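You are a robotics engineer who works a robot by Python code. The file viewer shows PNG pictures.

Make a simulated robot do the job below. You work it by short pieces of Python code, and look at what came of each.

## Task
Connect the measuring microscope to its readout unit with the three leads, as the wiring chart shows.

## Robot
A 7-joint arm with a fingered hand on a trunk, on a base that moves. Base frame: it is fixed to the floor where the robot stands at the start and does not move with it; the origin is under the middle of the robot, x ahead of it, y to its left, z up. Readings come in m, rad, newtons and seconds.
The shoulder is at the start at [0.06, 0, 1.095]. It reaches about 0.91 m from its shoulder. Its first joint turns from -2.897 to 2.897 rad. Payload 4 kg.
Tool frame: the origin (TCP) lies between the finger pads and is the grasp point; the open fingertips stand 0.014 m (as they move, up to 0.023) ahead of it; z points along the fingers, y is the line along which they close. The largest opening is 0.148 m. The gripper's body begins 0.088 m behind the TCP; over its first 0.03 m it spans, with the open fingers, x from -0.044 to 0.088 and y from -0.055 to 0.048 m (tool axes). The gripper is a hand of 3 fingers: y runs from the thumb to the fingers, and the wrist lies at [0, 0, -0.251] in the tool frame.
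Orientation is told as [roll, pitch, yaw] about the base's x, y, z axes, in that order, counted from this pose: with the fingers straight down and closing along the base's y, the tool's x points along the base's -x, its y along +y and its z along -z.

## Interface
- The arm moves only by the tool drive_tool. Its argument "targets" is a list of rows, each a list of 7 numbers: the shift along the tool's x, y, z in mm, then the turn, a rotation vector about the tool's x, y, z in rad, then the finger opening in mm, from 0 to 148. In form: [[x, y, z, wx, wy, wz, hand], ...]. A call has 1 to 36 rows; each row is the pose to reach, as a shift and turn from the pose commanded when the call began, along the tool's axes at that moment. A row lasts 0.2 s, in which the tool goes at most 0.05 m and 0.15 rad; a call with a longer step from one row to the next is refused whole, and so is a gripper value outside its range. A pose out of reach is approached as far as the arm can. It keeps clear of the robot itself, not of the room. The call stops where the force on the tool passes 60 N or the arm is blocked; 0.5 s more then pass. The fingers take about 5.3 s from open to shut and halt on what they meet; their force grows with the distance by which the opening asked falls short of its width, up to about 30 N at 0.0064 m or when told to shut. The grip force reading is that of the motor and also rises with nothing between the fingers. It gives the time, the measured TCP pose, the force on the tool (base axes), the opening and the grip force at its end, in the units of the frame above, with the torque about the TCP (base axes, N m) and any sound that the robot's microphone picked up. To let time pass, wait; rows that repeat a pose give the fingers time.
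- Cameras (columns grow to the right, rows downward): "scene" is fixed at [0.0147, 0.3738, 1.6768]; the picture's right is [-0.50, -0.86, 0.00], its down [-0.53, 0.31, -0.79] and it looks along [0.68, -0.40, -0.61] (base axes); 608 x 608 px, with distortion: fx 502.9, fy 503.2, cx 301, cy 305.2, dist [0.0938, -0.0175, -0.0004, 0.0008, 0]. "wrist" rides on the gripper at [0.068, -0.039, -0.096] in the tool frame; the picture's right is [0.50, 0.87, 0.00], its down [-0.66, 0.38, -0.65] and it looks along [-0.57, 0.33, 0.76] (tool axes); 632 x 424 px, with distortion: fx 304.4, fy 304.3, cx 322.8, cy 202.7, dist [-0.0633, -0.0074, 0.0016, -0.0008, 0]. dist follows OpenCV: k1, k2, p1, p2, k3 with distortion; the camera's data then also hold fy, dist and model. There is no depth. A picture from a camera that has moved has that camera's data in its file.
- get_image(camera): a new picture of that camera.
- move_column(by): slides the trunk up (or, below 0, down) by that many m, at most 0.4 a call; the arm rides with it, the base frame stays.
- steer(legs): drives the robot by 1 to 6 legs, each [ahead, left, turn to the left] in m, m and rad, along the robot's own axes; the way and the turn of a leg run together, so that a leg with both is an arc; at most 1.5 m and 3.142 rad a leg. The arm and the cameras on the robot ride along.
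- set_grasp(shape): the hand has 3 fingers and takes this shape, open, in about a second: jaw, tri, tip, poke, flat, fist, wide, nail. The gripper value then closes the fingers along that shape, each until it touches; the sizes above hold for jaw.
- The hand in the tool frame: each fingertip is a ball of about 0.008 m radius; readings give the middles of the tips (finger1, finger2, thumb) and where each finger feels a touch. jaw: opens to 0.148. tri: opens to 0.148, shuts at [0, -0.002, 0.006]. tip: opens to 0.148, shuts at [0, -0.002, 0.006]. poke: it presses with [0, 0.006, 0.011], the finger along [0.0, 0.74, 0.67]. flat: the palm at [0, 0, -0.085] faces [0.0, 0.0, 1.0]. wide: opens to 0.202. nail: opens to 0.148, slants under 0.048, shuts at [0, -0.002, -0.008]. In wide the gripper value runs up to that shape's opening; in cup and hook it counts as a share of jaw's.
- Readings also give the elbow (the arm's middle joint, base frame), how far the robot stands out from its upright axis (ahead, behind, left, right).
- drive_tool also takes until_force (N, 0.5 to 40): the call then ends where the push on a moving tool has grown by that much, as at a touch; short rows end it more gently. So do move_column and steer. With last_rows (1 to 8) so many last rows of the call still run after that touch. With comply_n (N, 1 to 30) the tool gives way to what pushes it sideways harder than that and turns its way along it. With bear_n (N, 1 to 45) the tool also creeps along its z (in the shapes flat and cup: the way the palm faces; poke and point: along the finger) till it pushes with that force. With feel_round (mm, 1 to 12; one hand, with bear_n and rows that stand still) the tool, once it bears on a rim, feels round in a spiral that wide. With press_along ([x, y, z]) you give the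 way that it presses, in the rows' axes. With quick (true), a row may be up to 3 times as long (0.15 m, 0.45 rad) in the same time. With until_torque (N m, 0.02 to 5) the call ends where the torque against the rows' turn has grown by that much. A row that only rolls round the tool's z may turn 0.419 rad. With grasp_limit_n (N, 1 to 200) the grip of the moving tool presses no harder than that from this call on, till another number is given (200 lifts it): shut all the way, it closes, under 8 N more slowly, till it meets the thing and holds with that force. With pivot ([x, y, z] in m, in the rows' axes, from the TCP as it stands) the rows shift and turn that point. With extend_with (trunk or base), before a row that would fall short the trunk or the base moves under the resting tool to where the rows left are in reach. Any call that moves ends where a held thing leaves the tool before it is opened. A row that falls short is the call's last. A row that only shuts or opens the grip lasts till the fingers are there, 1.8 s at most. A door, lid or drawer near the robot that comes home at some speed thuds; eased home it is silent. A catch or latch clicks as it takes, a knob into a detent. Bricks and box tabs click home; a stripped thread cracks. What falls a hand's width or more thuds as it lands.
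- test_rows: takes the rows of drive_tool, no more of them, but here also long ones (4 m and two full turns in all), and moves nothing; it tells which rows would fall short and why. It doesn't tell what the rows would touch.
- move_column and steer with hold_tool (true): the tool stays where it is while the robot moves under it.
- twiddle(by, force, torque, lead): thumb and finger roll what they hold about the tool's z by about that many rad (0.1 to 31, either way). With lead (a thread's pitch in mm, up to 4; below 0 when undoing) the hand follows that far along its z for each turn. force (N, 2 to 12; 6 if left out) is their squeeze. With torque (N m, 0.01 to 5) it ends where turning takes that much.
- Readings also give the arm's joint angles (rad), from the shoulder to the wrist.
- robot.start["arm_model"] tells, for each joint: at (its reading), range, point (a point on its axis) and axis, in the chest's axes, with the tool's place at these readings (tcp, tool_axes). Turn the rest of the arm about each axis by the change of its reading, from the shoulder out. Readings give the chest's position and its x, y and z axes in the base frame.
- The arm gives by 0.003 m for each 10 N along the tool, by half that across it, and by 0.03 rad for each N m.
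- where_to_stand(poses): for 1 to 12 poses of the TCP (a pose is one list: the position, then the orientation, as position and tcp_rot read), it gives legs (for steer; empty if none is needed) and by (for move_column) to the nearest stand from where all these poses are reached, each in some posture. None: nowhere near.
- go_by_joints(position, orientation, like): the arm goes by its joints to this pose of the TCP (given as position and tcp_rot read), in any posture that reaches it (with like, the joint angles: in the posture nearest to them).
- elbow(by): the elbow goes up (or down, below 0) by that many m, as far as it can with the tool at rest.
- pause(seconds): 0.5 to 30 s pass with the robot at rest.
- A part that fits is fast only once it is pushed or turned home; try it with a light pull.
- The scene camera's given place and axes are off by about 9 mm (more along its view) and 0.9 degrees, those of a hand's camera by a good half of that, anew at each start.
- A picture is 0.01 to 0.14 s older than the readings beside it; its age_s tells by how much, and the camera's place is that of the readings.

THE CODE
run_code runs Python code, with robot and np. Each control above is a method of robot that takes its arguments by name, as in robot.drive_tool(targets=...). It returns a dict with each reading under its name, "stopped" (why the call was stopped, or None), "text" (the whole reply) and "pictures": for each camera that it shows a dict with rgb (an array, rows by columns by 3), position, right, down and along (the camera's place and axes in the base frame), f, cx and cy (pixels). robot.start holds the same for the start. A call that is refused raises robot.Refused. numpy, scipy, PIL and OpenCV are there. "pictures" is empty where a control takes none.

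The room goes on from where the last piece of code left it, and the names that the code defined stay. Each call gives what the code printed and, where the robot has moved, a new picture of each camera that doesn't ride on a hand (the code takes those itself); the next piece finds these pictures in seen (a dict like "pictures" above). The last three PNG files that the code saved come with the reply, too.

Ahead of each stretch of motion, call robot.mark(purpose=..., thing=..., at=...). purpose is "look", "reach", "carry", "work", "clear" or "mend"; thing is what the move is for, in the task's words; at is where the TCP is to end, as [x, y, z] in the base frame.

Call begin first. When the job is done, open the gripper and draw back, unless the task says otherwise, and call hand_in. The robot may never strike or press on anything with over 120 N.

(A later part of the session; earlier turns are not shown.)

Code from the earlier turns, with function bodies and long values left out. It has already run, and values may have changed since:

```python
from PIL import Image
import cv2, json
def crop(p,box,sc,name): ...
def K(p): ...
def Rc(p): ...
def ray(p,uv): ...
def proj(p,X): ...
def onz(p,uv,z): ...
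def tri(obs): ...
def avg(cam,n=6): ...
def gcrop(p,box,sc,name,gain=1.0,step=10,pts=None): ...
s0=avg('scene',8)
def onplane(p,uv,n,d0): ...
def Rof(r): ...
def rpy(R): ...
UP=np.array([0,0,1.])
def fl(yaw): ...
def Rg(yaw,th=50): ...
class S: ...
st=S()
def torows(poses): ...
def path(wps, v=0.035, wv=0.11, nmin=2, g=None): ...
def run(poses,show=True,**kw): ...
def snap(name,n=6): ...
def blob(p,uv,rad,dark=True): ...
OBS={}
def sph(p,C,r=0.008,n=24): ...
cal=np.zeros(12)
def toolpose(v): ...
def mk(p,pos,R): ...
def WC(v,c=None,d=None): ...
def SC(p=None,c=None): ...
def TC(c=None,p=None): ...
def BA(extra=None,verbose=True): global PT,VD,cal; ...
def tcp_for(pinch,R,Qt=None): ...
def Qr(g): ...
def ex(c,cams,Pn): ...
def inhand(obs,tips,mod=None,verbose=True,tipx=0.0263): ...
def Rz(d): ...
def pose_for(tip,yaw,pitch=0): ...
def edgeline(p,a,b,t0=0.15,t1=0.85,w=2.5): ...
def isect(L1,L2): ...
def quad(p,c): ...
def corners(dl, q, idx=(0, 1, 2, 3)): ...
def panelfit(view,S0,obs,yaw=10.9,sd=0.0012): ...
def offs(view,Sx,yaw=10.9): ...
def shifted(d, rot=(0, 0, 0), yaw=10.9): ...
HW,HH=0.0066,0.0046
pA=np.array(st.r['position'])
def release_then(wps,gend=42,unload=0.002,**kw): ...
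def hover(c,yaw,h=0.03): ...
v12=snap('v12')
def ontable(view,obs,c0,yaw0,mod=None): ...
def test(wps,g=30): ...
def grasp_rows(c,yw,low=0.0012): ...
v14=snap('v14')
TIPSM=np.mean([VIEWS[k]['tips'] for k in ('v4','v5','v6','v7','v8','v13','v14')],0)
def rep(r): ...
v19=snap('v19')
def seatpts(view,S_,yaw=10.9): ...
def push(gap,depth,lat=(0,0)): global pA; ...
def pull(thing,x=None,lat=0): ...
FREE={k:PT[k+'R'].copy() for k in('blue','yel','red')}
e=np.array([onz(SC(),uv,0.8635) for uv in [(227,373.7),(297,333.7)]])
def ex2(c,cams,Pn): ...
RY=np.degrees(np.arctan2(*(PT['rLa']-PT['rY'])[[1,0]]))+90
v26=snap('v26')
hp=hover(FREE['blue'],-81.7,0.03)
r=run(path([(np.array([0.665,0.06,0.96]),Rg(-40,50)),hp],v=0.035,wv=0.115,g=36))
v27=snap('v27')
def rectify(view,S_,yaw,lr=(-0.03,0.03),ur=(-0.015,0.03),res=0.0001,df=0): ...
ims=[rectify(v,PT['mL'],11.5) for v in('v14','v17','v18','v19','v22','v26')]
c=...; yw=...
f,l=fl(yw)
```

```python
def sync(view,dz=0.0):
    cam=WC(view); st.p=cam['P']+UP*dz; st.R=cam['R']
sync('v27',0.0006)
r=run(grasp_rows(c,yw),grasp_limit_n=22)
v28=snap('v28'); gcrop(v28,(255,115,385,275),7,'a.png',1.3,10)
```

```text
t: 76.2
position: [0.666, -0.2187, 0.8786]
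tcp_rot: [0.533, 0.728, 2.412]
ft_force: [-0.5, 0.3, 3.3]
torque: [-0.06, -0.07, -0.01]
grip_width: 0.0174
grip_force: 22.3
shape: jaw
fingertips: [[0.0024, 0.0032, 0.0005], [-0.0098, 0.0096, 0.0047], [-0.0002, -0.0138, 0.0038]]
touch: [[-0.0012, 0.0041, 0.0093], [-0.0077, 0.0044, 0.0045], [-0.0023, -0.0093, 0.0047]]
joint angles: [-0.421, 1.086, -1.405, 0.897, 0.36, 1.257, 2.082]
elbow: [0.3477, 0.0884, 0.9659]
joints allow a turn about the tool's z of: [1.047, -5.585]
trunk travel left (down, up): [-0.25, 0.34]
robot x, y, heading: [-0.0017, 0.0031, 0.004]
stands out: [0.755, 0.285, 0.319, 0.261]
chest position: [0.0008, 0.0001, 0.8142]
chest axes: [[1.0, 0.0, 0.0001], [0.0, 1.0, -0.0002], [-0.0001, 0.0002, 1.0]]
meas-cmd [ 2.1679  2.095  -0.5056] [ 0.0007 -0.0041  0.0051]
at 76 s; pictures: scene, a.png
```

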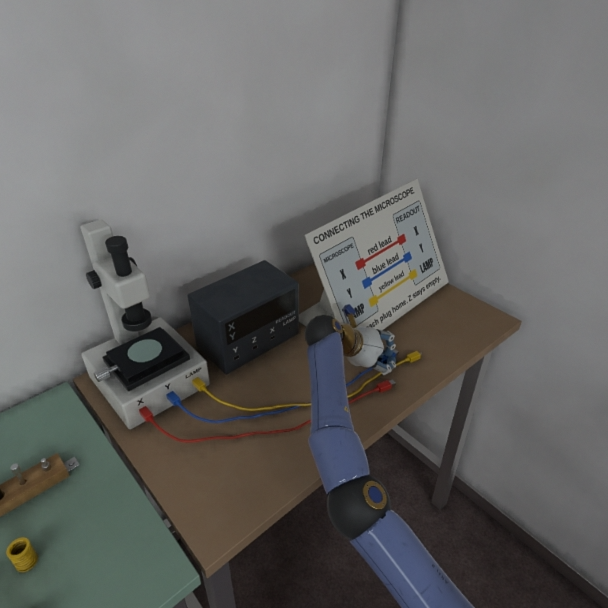

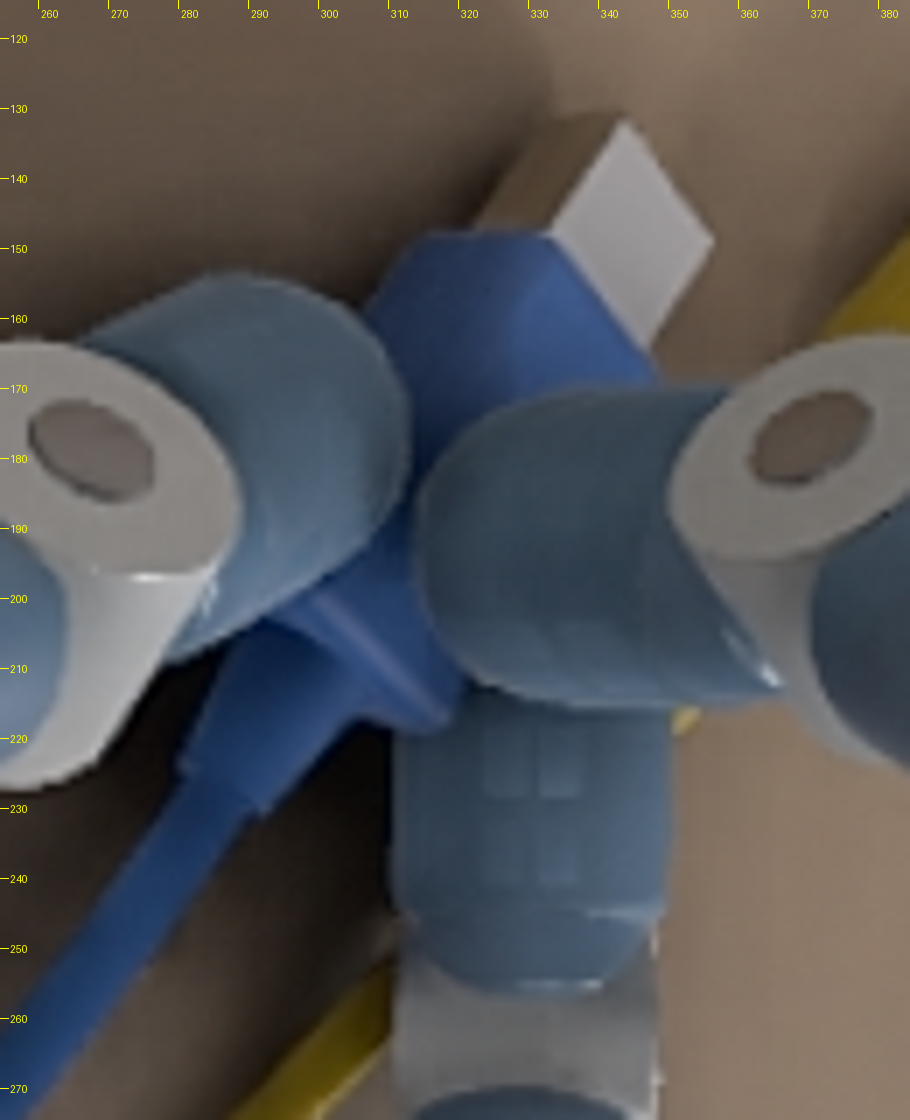

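```python
pf,pl=fl(RY); Gp=np.array([pf,pl,UP])
tipT,RpT=inhand({'t1':(340,133.5),'t2':(352.6,151.3),'b1':(330.3,148.5),'b4':(311,150),'b3':(315.5,219.5),'sr':(283.5,227.7)},TIPSM)
sync('v28')
end=pose_for(PT['rY']-0.010*pf+0.001*UP,RY)
robot.mark(purpose='carry',thing='blue lead plug to readout socket Y',at=list(end[0]))
wps=[(st.p+np.array([0.0,0.008,0.028]),st.R),pose_for([0.688,-0.135,0.922],-62),pose_for([0.745,-0.025,0.922],-28),pose_for(PT['rY']-0.032*pf+0.006*UP-0.008*pl,5),end]
r=run(path(wps,v=0.022,wv=0.1))
v29=snap('v29'); gcrop(v29,(0,0,632,424),2,'a.png',1.2,50); gcrop(v29,(265,110,385,245),8,'b.png',1.5,10,proj(WC('v29'),PT['rY']))
```

```text
centre [  7.4549  -0.4341 -13.8006] tip [ 33.6867   0.2154 -15.5788] roll,pitch(down),yaw [-1.357   3.8769  1.4183] sd [0.8307 0.558  0.4118] cost 2.248741121565222 pinch in plug [-9.7943  0.5777  5.9915]
t: 81.5
position: [0.7664, 0.0878, 0.9102]
tcp_rot: [0.573, 0.792, -2.218]
ft_force: [-0.1, 0.7, -0.7]
torque: [-0.02, 0.02, 0.0]
grip_width: 0.0148
grip_force: 15.4
shape: jaw
fingertips: [[0.0009, 0.001, -0.0007], [-0.0109, 0.0097, 0.0049], [0.0, -0.0135, 0.0051]]
touch: [[-0.0036, 0.0028, 0.0079], [-0.0076, 0.0054, 0.0054], [-0.0023, -0.0097, 0.005]]
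joint angles: [-0.386, 0.508, -0.44, 1.323, 0.649, 0.468, 0.545]
elbow: [0.2453, 0.0595, 1.0928]
joints allow a turn about the tool's z of: [2.793, -4.712]
trunk travel left (down, up): [-0.25, 0.34]
robot x, y, heading: [-0.0017, 0.0031, 0.004]
stands out: [0.785, 0.285, 0.319, 0.261]
chest position: [0.001, 0.0001, 0.8142]
chest axes: [[1.0, 0.0, -0.0001], [0.0, 1.0, -0.0001], [0.0001, 0.0001, 1.0]]
meas-cmd [ 0.1896  0.1358 -1.5071] [ 0.0006  0.0006 -0.0004]
at 81 s; pictures: scene, a.png, b.png
```

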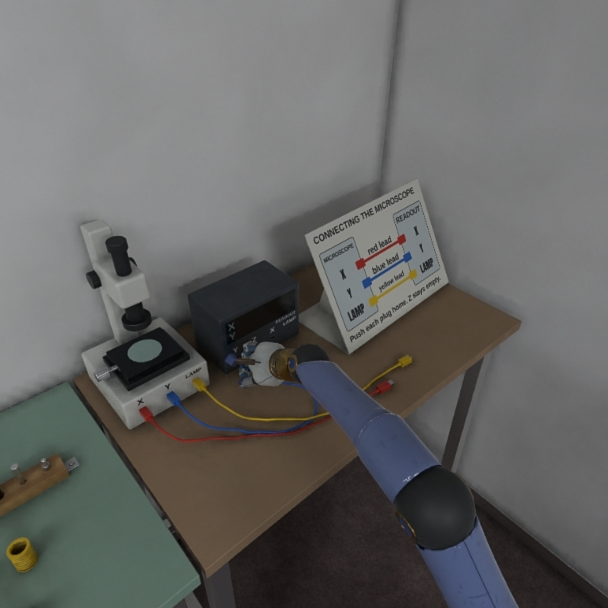

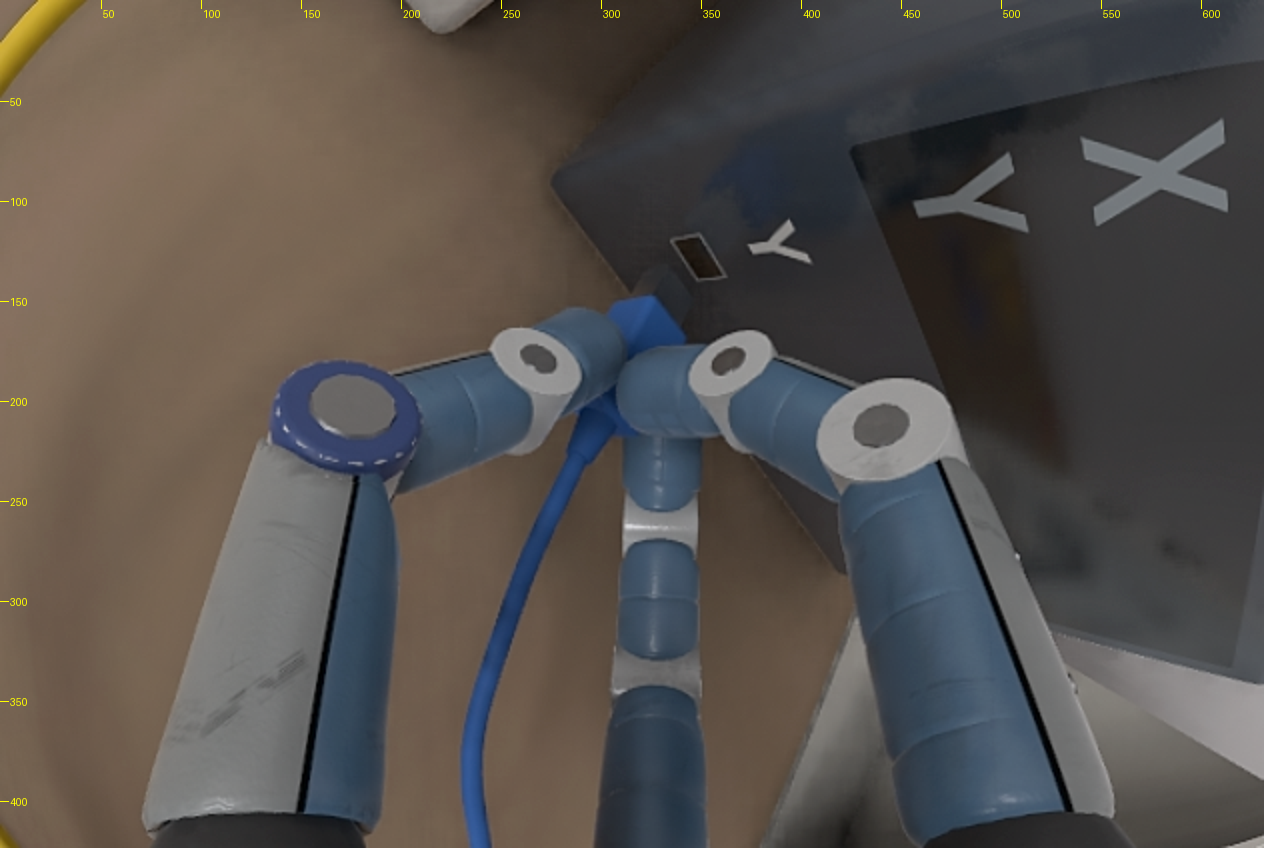

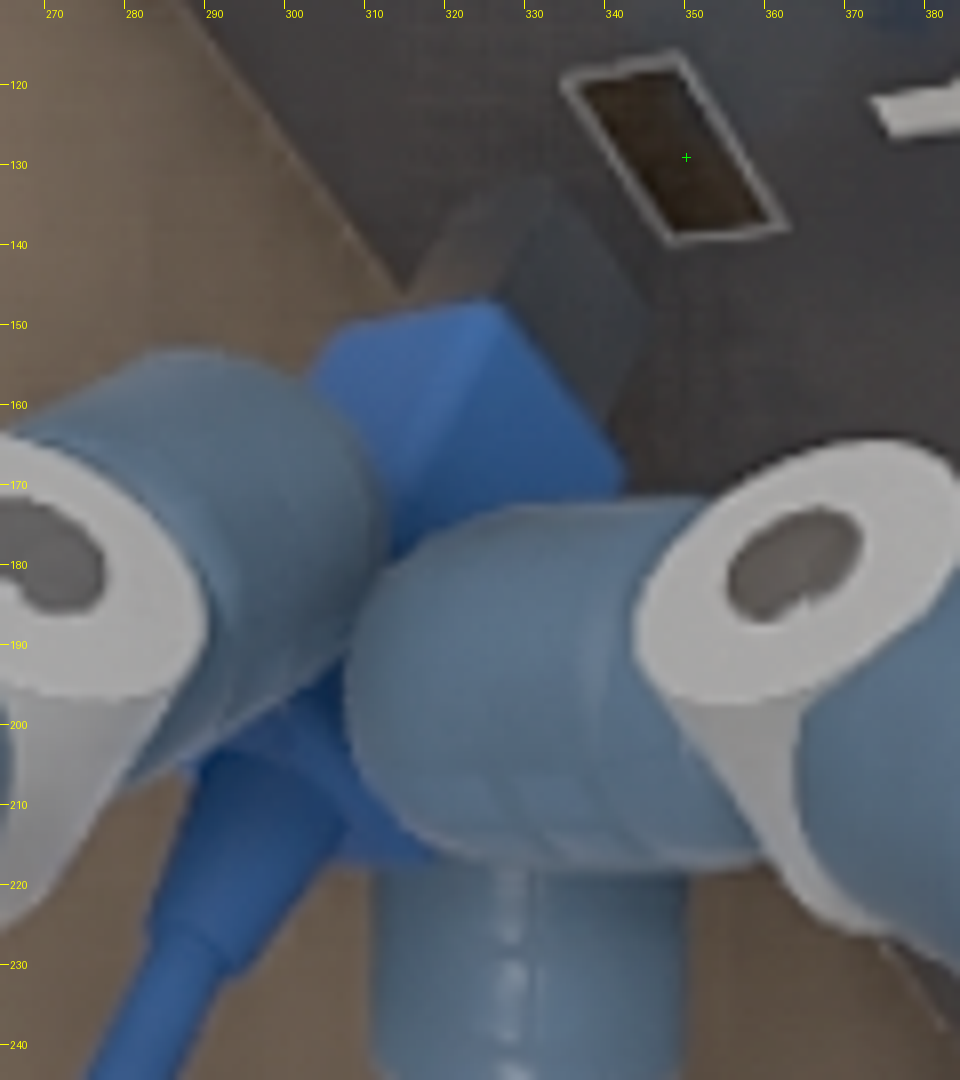

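```python
def enh(p,lo,hi):
    return np.clip((p['rgb'].astype(float)-lo)/(hi-lo)*255,0,255).astype(np.uint8)
v29=snap('v29',16)
gcrop(enh(v29,10,70),(295,108,370,178),14,'a.png',1.0,5); gcrop(enh(v29,0,140),(270,190,335,245),14,'b.png',1.2,5)
```

```text
at 81 s; pictures: a.png, b.png
```

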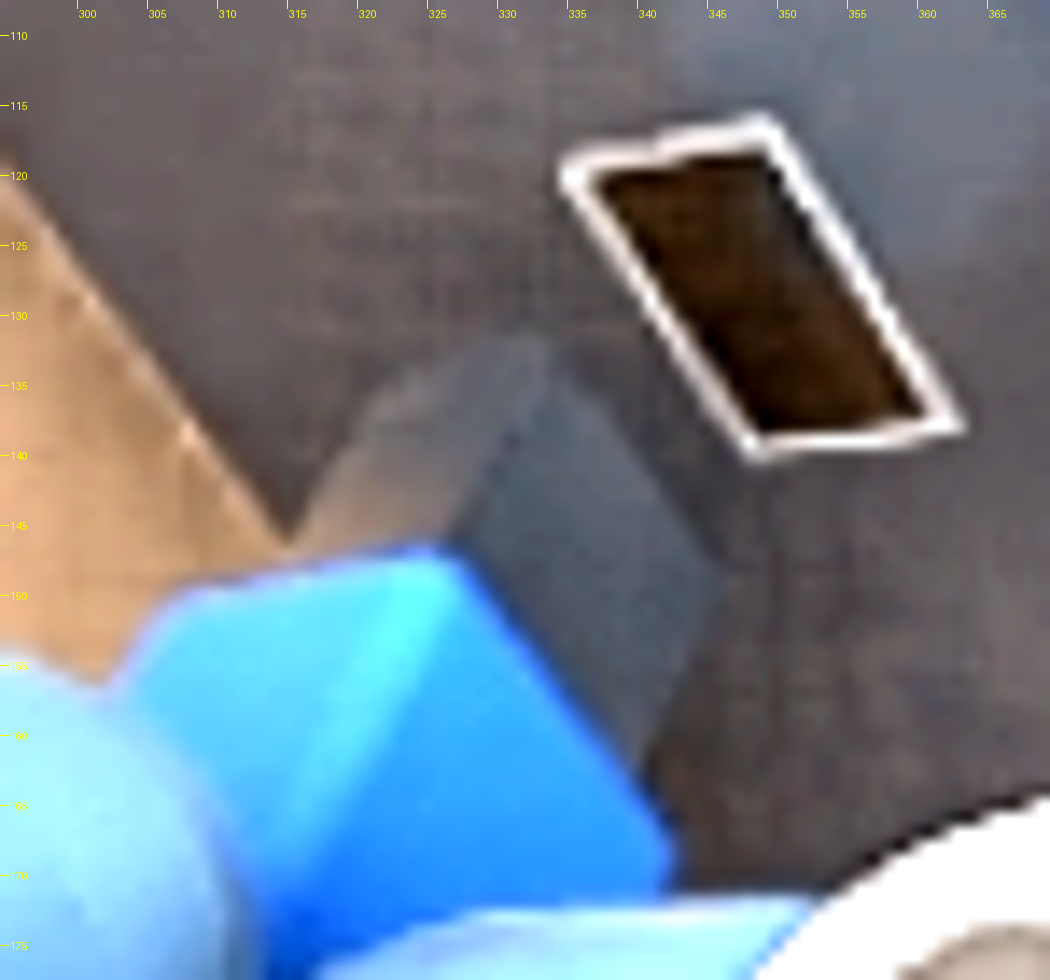

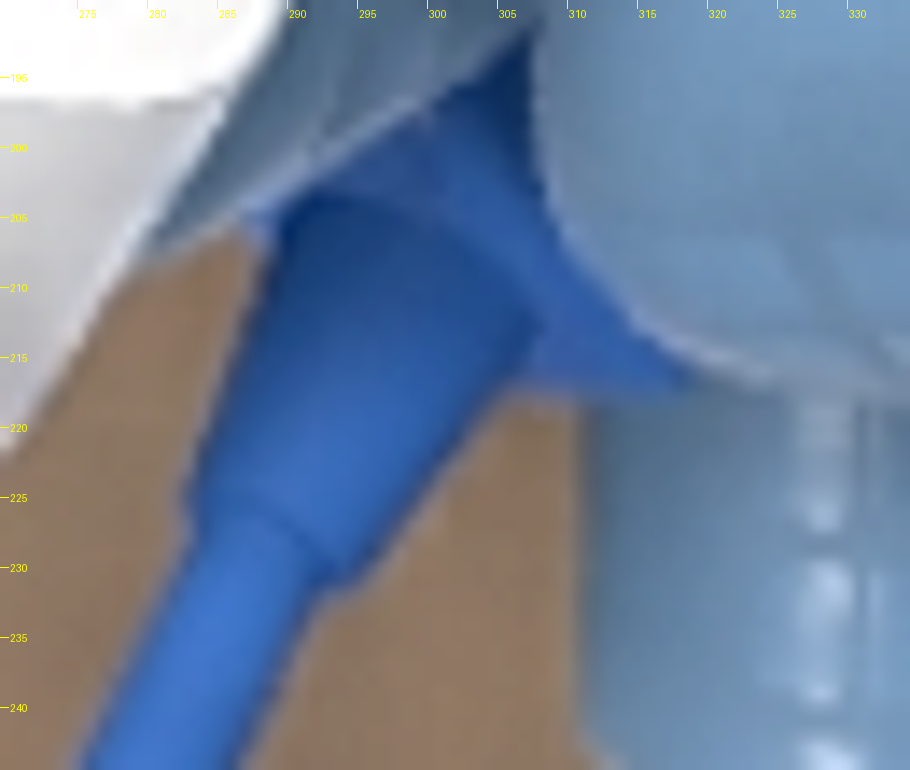

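```python
TP2=(v28['tips']+2*v29['tips'])/3
tipT,RpT=inhand({'t1':(333.6,131.6),'t2':(346.3,149.3),'b1':(326.5,146.7),'b2':(343,168.5),'b4':(307,150),'b3':(319,217.5),'sr':(288.2,228.7)},TP2)
hq=np.array([(335.8,119.7),(349,117.3),(361.8,137.2),(348.4,138.9)])
offs('v29',PT['rY'],RY)
Sx=panelfit('v29',PT['rY'],corners(0,hq),RY,sd=0.0008); d=offs('v29',Sx,RY)
ctr=tipT-RpT[:,0]*0.0263
print((np.array(st.r['touch'])-ctr)@RpT*1000,(v29['tips']-ctr)@RpT*1000)
```

```text
centre [  7.8901  -0.5051 -14.906 ] tip [ 33.7168   1.1554 -19.5877] roll,pitch(down),yaw [-0.5135 10.254   3.6787] sd [0.7872 0.5073 0.4068] cost 2.891935946423181 pinch in plug [-9.0707  0.0075  6.0659]
socket - tip (f,l,u) mm [ 9.6706 -0.8883  4.4904]  plug rpy [0.7619 6.3381 2.3725]
socket shift f,l,u [ 0.084   0.4714 -0.8242] cost 1.9542975913649425
socket - tip (f,l,u) mm [ 9.7545 -0.4169  3.6662]  plug rpy [0.7619 6.3381 2.3725]
[[-4.6396 -3.5932  7.7791]
 [-8.1457 -7.6176  7.0571]
 [-8.9642  8.2377  5.008 ]] [[-10.3695   0.4448  14.7299]
 [ -9.2686 -12.9226   6.5819]
 [ -8.5517  12.6598   5.1284]]
at 81 s; pictures: none, as the robot has not moved
```

```python
robot.mark(purpose='work',thing='push blue plug into readout socket Y',at=list(st.p+0.022*pf))
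r=run(path([shifted([d[0]-0.003,d[1]-0.0002,d[2]-0.0002],(-0.6,-6.3,-2.3))],v=0.004,wv=0.04),show=False); print(r['grip_force'],r['grip_width'],r['touch'])
v30=snap('v30',16); gcrop(enh(v30,10,70),(295,108,370,178),14,'a.png',1.0,5,proj(WC('v30'),PT['rY'])); gcrop(enh(v30,0,140),(270,190,335,245),14,'b.png',1.2,5); offs('v30',PT['rY'],RY)
```

```text
15.6 0.0148 [[-0.0034, 0.0027, 0.0079], [-0.0079, 0.0047, 0.0054], [-0.0024, -0.0106, 0.0046]]
socket - tip (f,l,u) mm [2.4766 1.0173 1.7165]  plug rpy [-0.1637  0.0862 -0.132 ]
at 83 s; pictures: scene, a.png, b.png
```

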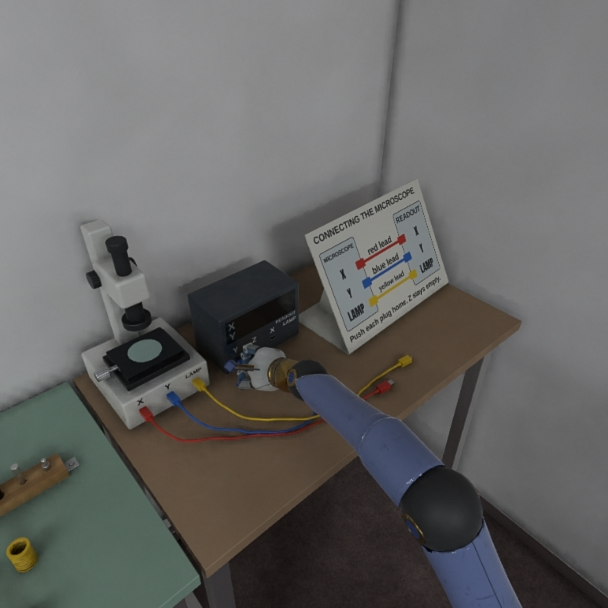

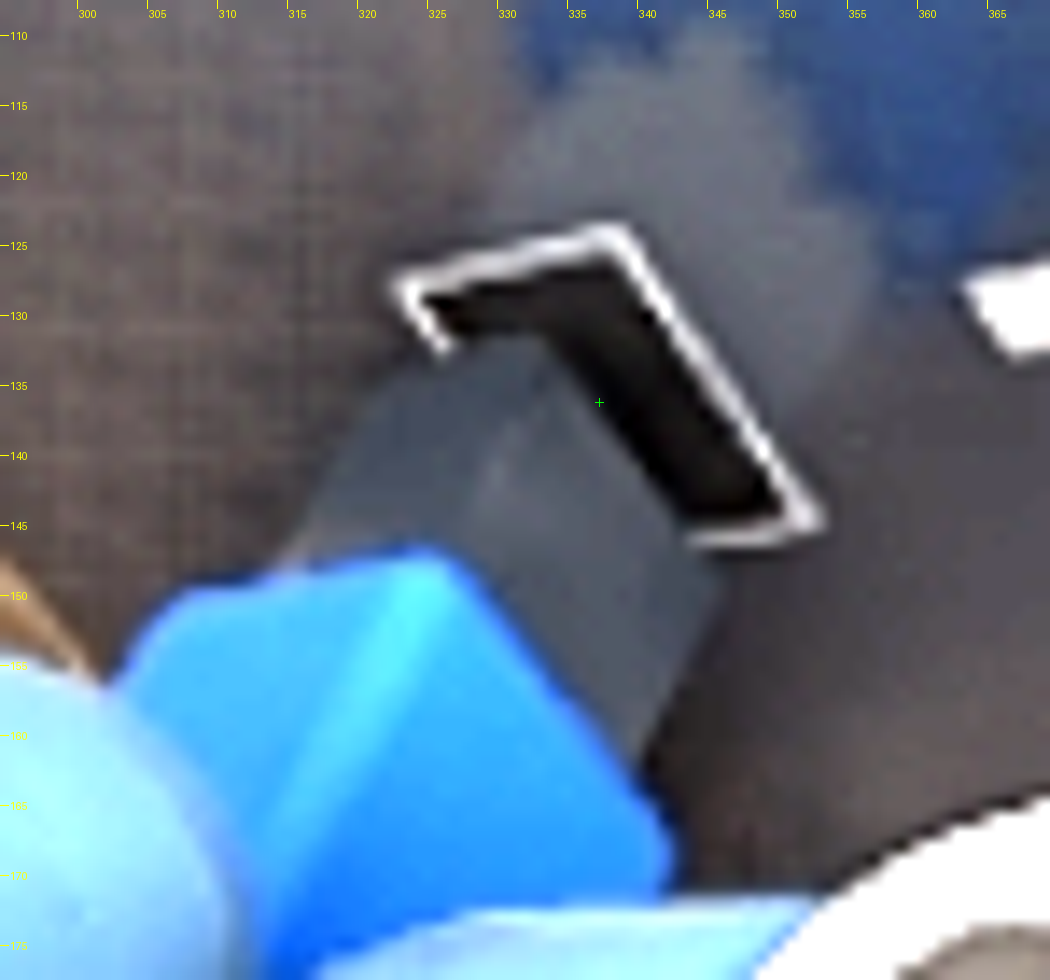

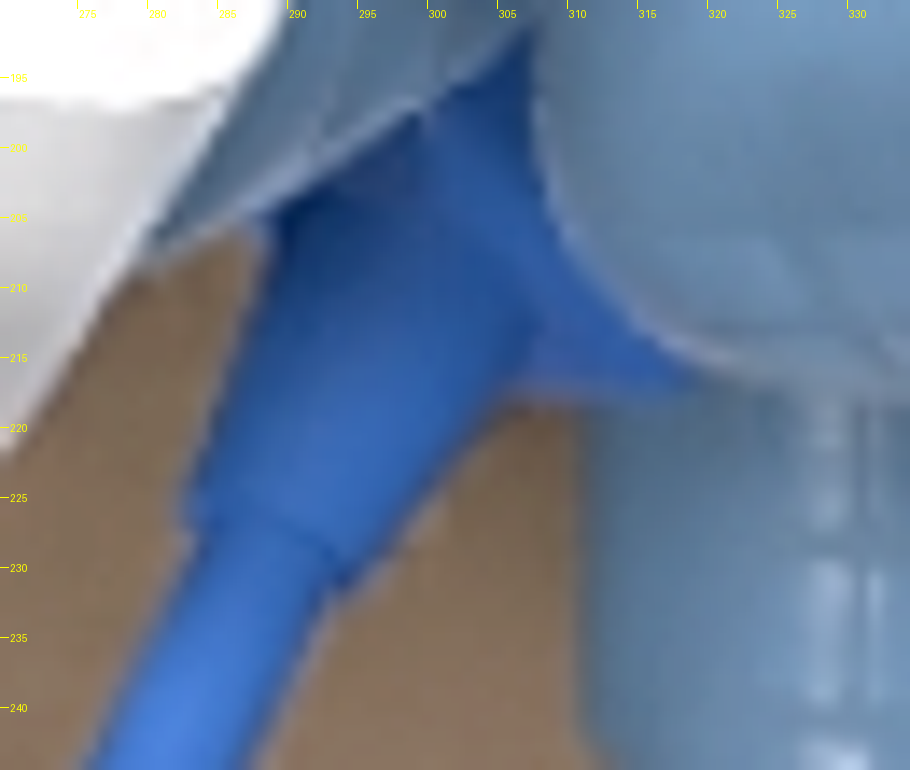

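```python
Sx=panelfit('v30',PT['rY'],corners(0,[(324,128.7),(337.8,125.3),(351,144.7)],(0,1,2)),RY,sd=0.0008); d=offs('v30',Sx,RY)
def push(gap,depth,lat=(0,0),over=0.0065):
    global pA
    pA=np.array(st.r['position'])
    r=run([(*shifted([x,*lat]),0) for x in [0.0005,*np.linspace(gap,gap+0.005,3)]],show=False,until_force=6); rep(r)
    F=Gp@r['ft_force']; m=Gp@(np.array(r['position'])-pA)
    if r['stopped'] or (m[0]<gap+0.0023 and F[0]<-4): return r
    r=run([(*shifted([x,0,0]),0) for x in np.linspace(0,depth-0.005+over,8)[1:]],show=False,until_force=14); rep(r); return r
r=push(d[0],0.012,(d[1]-0.0003,d[2]-0.0004))
print(r['grip_force'],r['grip_width'],r.get('touch'))
v31=snap('v31'); gcrop(v31,(265,110,385,245),8,'b.png',1.6,10)
```

```text
socket shift f,l,u [ 0.1286 -0.4524 -0.205 ] cost 1.6670815267729844
socket - tip (f,l,u) mm [2.6052 0.5649 1.5115]  plug rpy [-0.1637  0.0862 -0.132 ]
stopped: None | heard: None | moved [7.5461 1.0705 2.9   ] F [-4.3715 -0.4691  0.1   ] cmd-meas [-0.1941 -0.587   0.8419]
stopped: None | heard: snap | moved [17.5883  0.8374  3.2   ] F [-15.1412   0.2121  -0.6   ] cmd-meas [ 3.2636 -0.3948  0.5419]
22.3 0.0156 [[-0.0043, 0.0017, 0.0053], [-0.009, 0.0048, 0.0046], [-0.002, -0.0099, 0.0053]]
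at 86 s; pictures: scene, b.png
```

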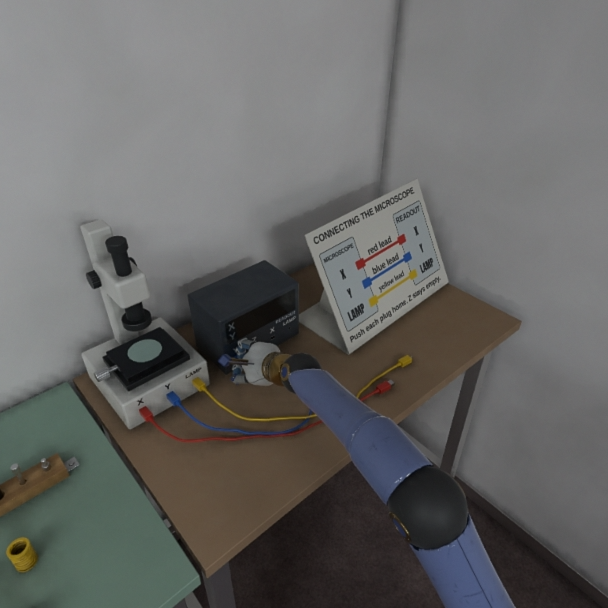

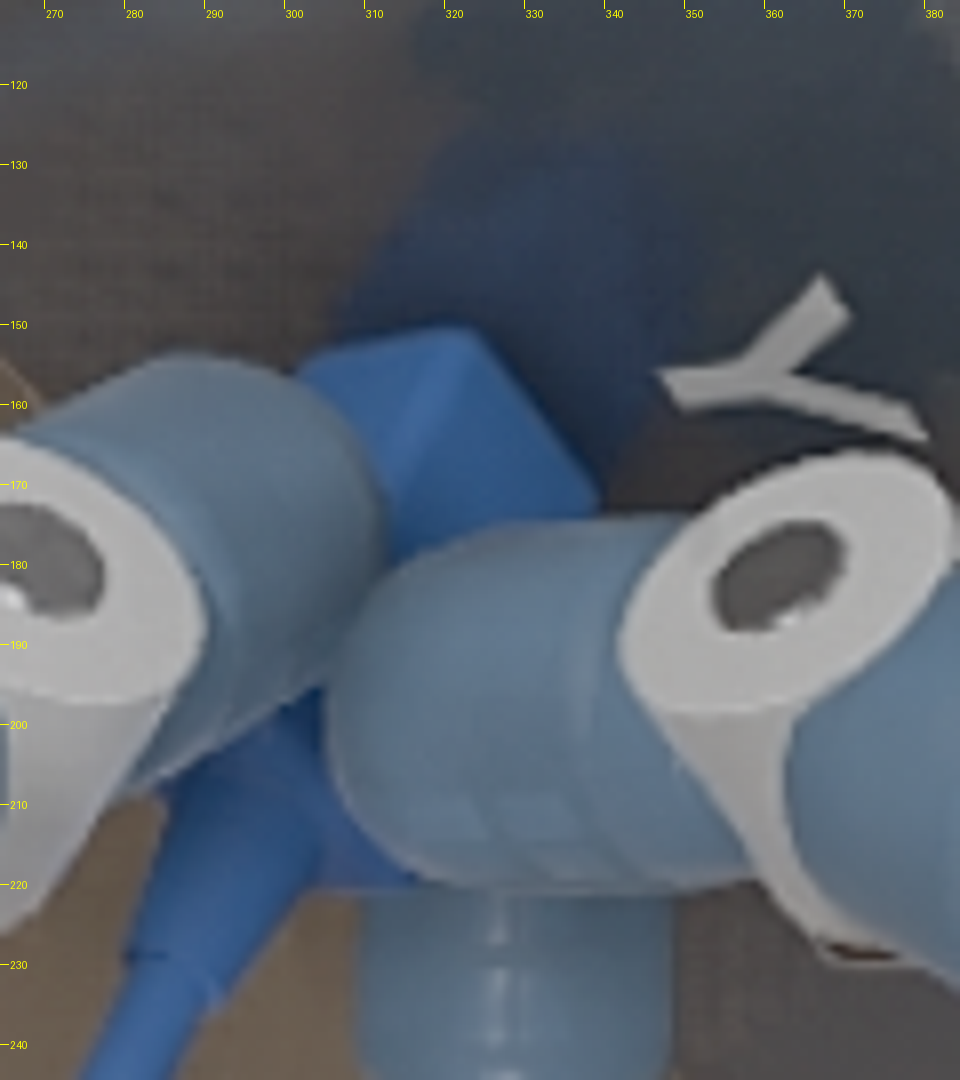

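```python
r=pull('blue plug in readout socket Y',0.008)
v32=snap('v32'); gcrop(v32,(265,110,385,245),8,'b.png',1.6,10)
s3=avg('scene',8); gcrop(s3,(340,335,440,410),11,'a.png',1.3,10)
```

```text
stopped: None | heard: None | moved [14.7018  1.708   3.1   ] F [ 3.5927 -0.9069 -2.1   ] cmd-meas [-1.8498 -1.2412  0.6419]
at 87 s; pictures: scene, b.png, a.png
```

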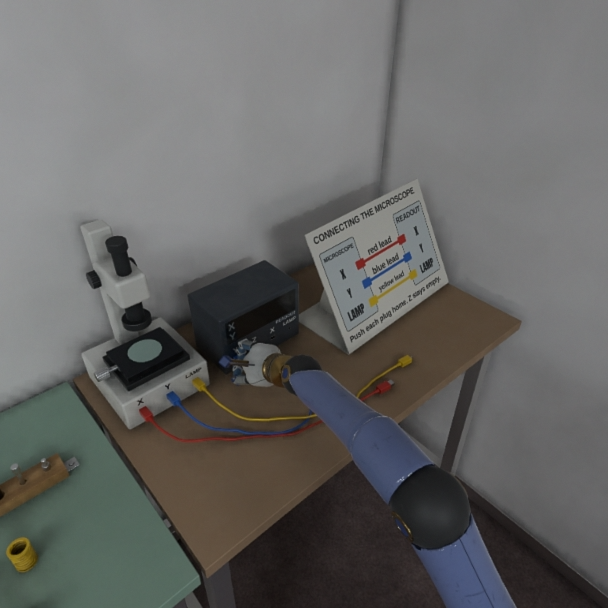

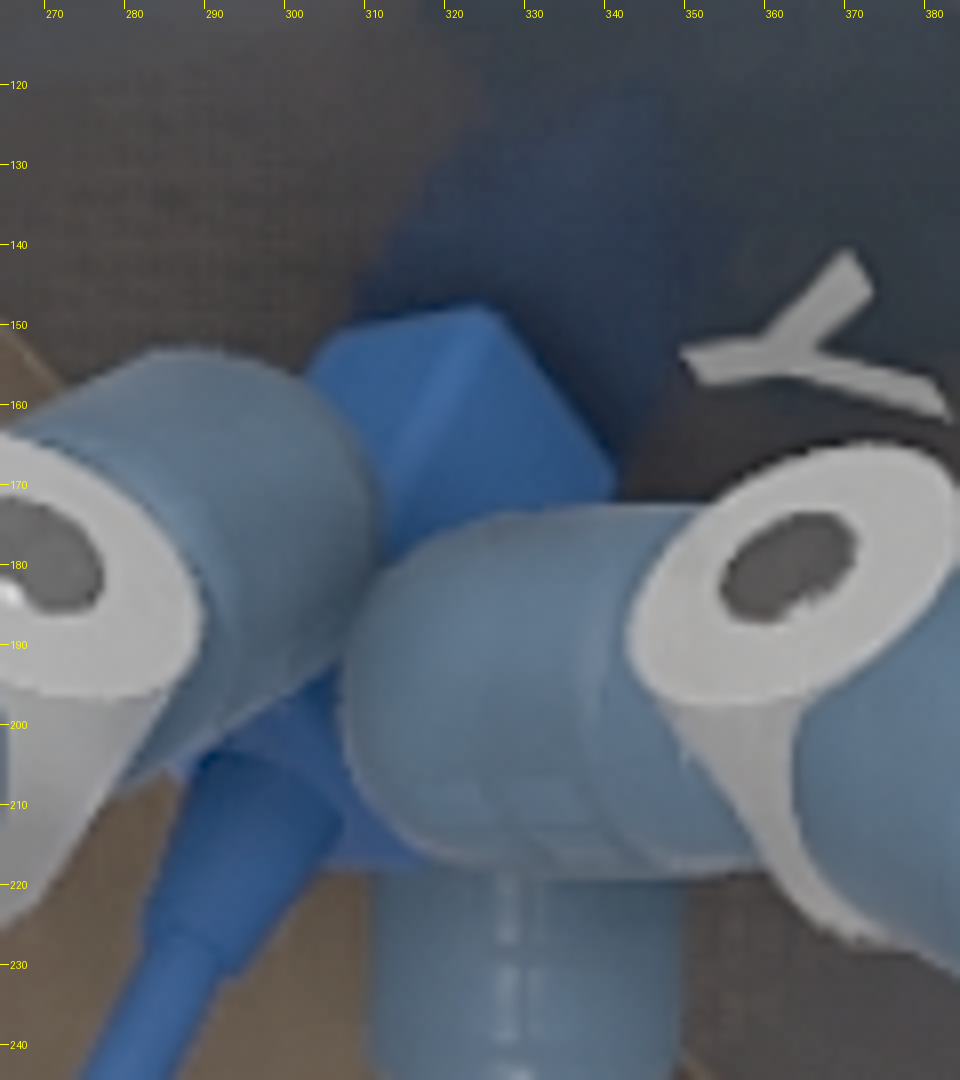

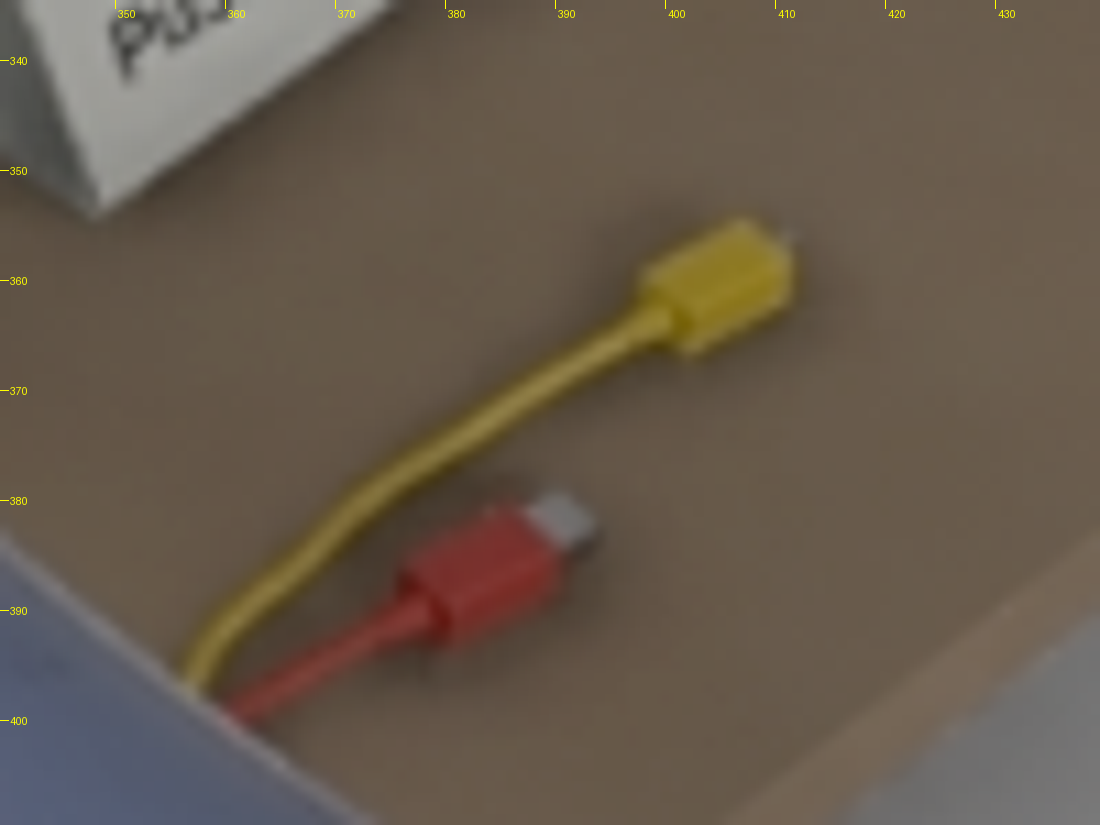

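```python
sc=SC()
q=np.array([onz(sc,uv,0.8723) for uv in [(397.7,359.3),(407,354.3),(411.5,358),(402,363.5)]]); dd=q[1]+q[2]-q[0]-q[3]; yw=np.degrees(np.arctan2(dd[1],dd[0])); cy=q.mean(0)+[0,-0.002,0]; print(cy,yw)
sync('v32'); st.p=st.p-0.0018*pf
robot.mark(purpose='clear',thing='blue plug in readout socket Y',at=list(shifted([-0.035,0,0.035])[0]))
r=run(release_then([shifted([-0.035,0,0.035])],gend=36,v=0.02),show=False); print(r['stopped'],r.get('heard'))
v33=snap('v33'); gcrop(v33,(260,90,440,290),5,'a.png',1.6,10,np.vstack([seatpts('v33',PT['rY'],RY),proj(WC('v33'),[PT[k] for k in('rZ','rX','rLa')])]))
hp=hover(cy,yw,0.03)
robot.mark(purpose='reach',thing='yellow lead, readout-end plug',at=list(hover(cy,yw,0)[0]))
r=run(path([(np.array([0.68,-0.07,0.95]),Rg(-45,52)),hp],v=0.035,wv=0.115,g=36))
v34=snap('v34'); gcrop(v34,(0,0,632,424),2,'b.png',1.2,50); gcrop(v34,(260,90,360,200),9,'c.png',1.2,10)
```

```text
[ 0.6366 -0.2495  0.8723] -84.2187211788632
None None
t: 93.0
position: [0.6367, -0.2207, 0.9108]
tcp_rot: [0.536, 0.724, 2.403]
ft_force: [0.2, 0.0, 0.6]
torque: [0.0, 0.0, 0.0]
grip_width: 0.0378
grip_force: 0.2
shape: jaw
fingertips: [[0.0222, 0.013, 0.0067], [-0.0226, 0.0122, 0.0065], [0.0, -0.0261, 0.0043]]
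joint angles: [-0.487, 1.016, -1.459, 1.0, 0.339, 1.251, 2.023]
elbow: [0.333, 0.1034, 0.9898]
joints allow a turn about the tool's z of: [1.222, -5.411]
trunk travel left (down, up): [-0.25, 0.34]
robot x, y, heading: [-0.0017, 0.0031, 0.004]
stands out: [0.726, 0.285, 0.319, 0.261]
chest position: [0.0001, 0.0008, 0.8148]
chest axes: [[1.0, 0.0, -0.0001], [0.0, 1.0, -0.0001], [0.0001, 0.0001, 1.0]]
meas-cmd [ 2.9964  0.0716 -1.7292] [0.0017 0.0003 0.0004]
at 93 s; pictures: scene, a.png, b.png, c.png
```

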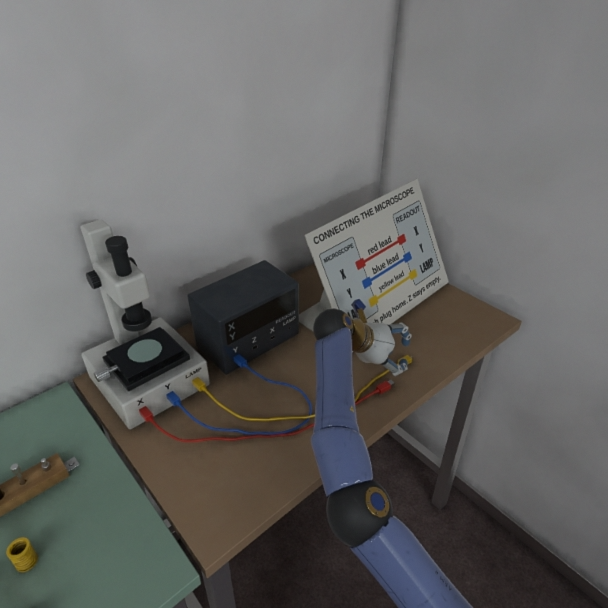

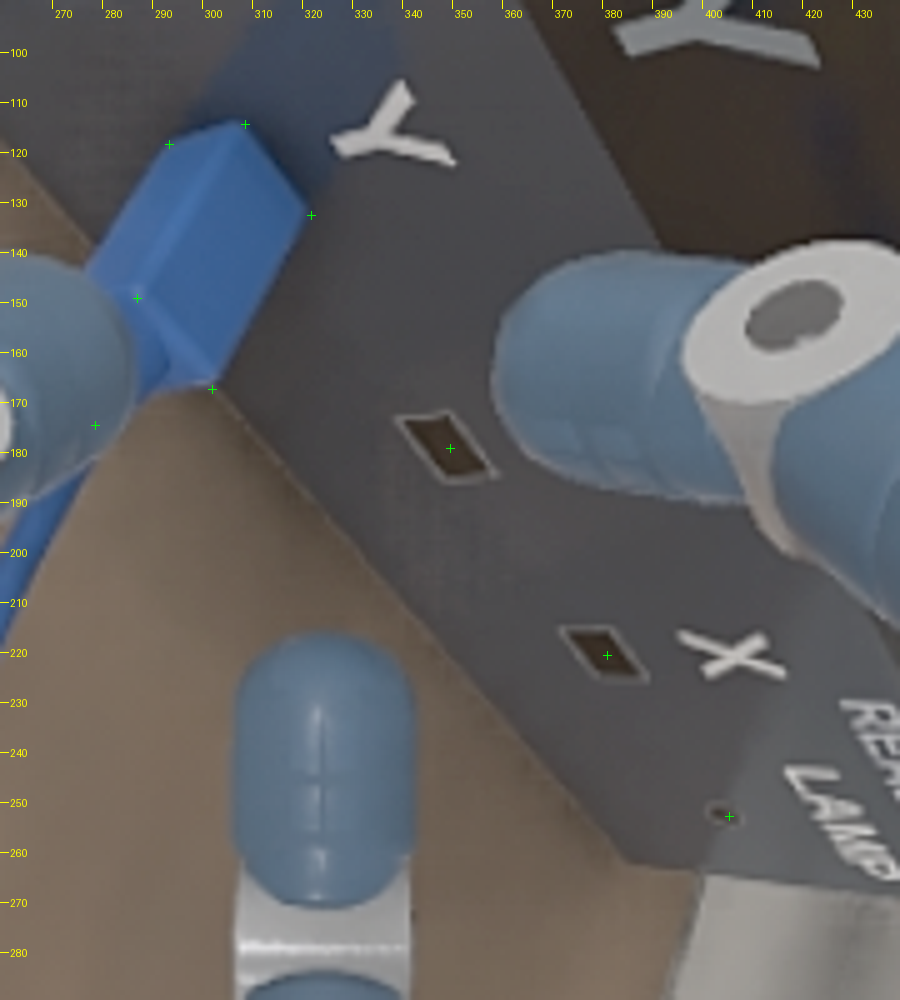

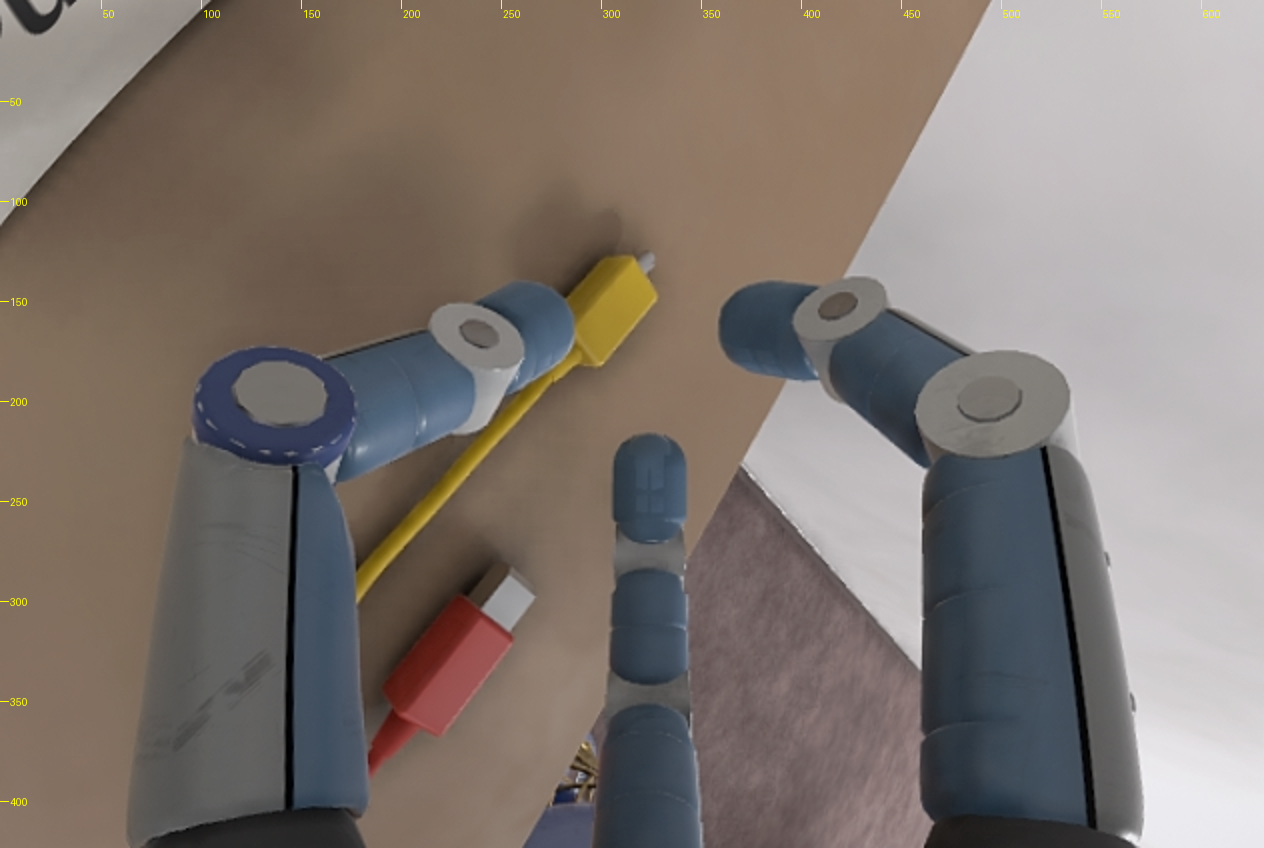

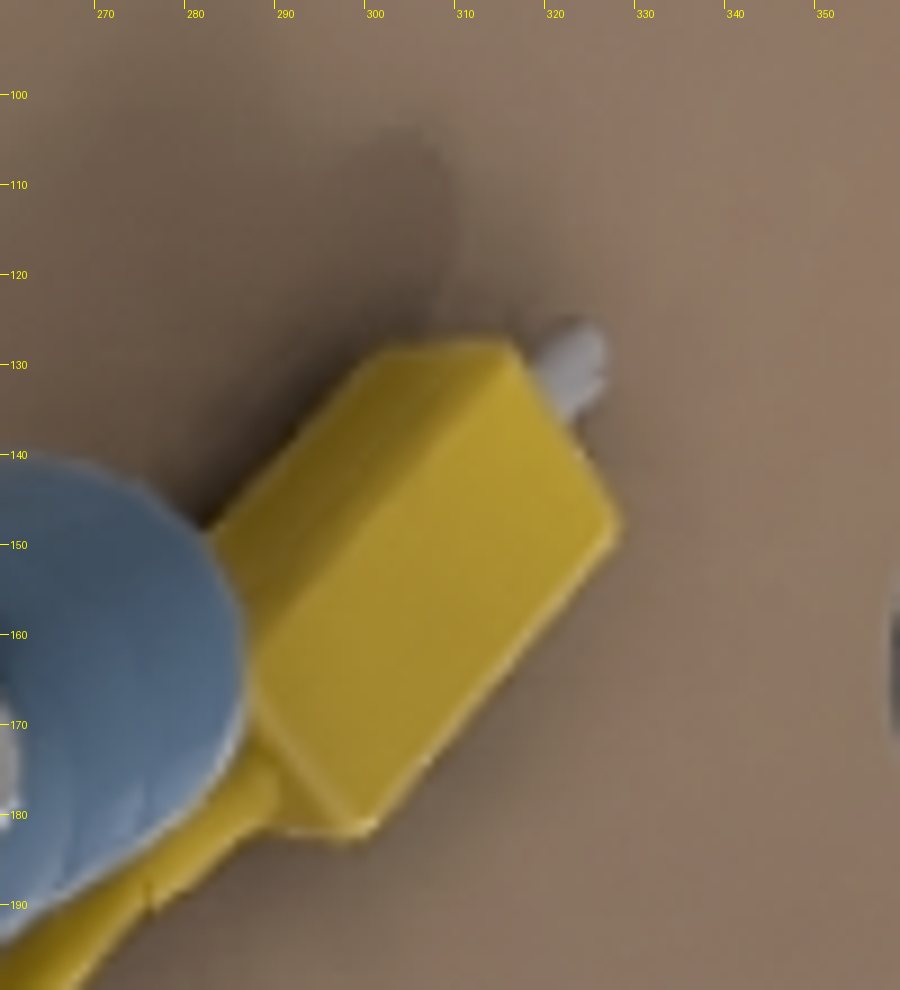

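```python
c,yw=ontable('v34',{'b1':(316.3,127.3),'b2':(329,147.5),'b3':(299.7,183.3),'b4':(301.3,128),'tip':(323,130)},cy,yw)
sync('v34',0.0006); st.p=st.p+np.array([0.001,0.001,0])
def down_rows(c,yw):
    p0,R=hover(c,yw,0); f,l=fl(yw); p0=p0+0.0005*UP+0.0007*f
    return path([(p0+0.008*UP-0.003*f,R),(p0,R)],v=0.009,g=31)
r=run(down_rows(c,yw))
v35=snap('v35'); gcrop(v35,(260,125,360,235),10,'a.png',1.2,10)
```

```text
plug [  0.636   -0.249    0.866  -85.0412] cost 0.6006480968325255 [ 0.   0.1 -0.3  0.1 -0.2  0.1  0.6  0.3 -0.1 -0.7  0. ]
t: 94.7
position: [0.6358, -0.2471, 0.8817]
tcp_rot: [0.536, 0.724, 2.395]
ft_force: [-0.1, 0.1, -0.7]
torque: [0.01, 0.0, 0.0]
grip_width: 0.0318
grip_force: 0.0
shape: jaw
fingertips: [[0.021, 0.0117, 0.0062], [-0.0209, 0.0113, 0.0064], [0.0004, -0.0229, 0.0058]]
joint angles: [-0.466, 1.042, -1.435, 1.072, 0.351, 1.162, 2.018]
elbow: [0.3382, 0.098, 0.9804]
joints allow a turn about the tool's z of: [1.222, -5.585]
trunk travel left (down, up): [-0.25, 0.34]
robot x, y, heading: [-0.0017, 0.0031, 0.004]
stands out: [0.725, 0.285, 0.319, 0.278]
chest position: [0.0002, 0.0008, 0.8148]
chest axes: [[1.0, 0.0, -0.0001], [0.0, 1.0, -0.0001], [0.0001, 0.0001, 1.0]]
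meas-cmd [ 0.1877 -2.2673 -1.3292] [0.0017 0.0003 0.0068]
at 95 s; pictures: scene, a.png
```

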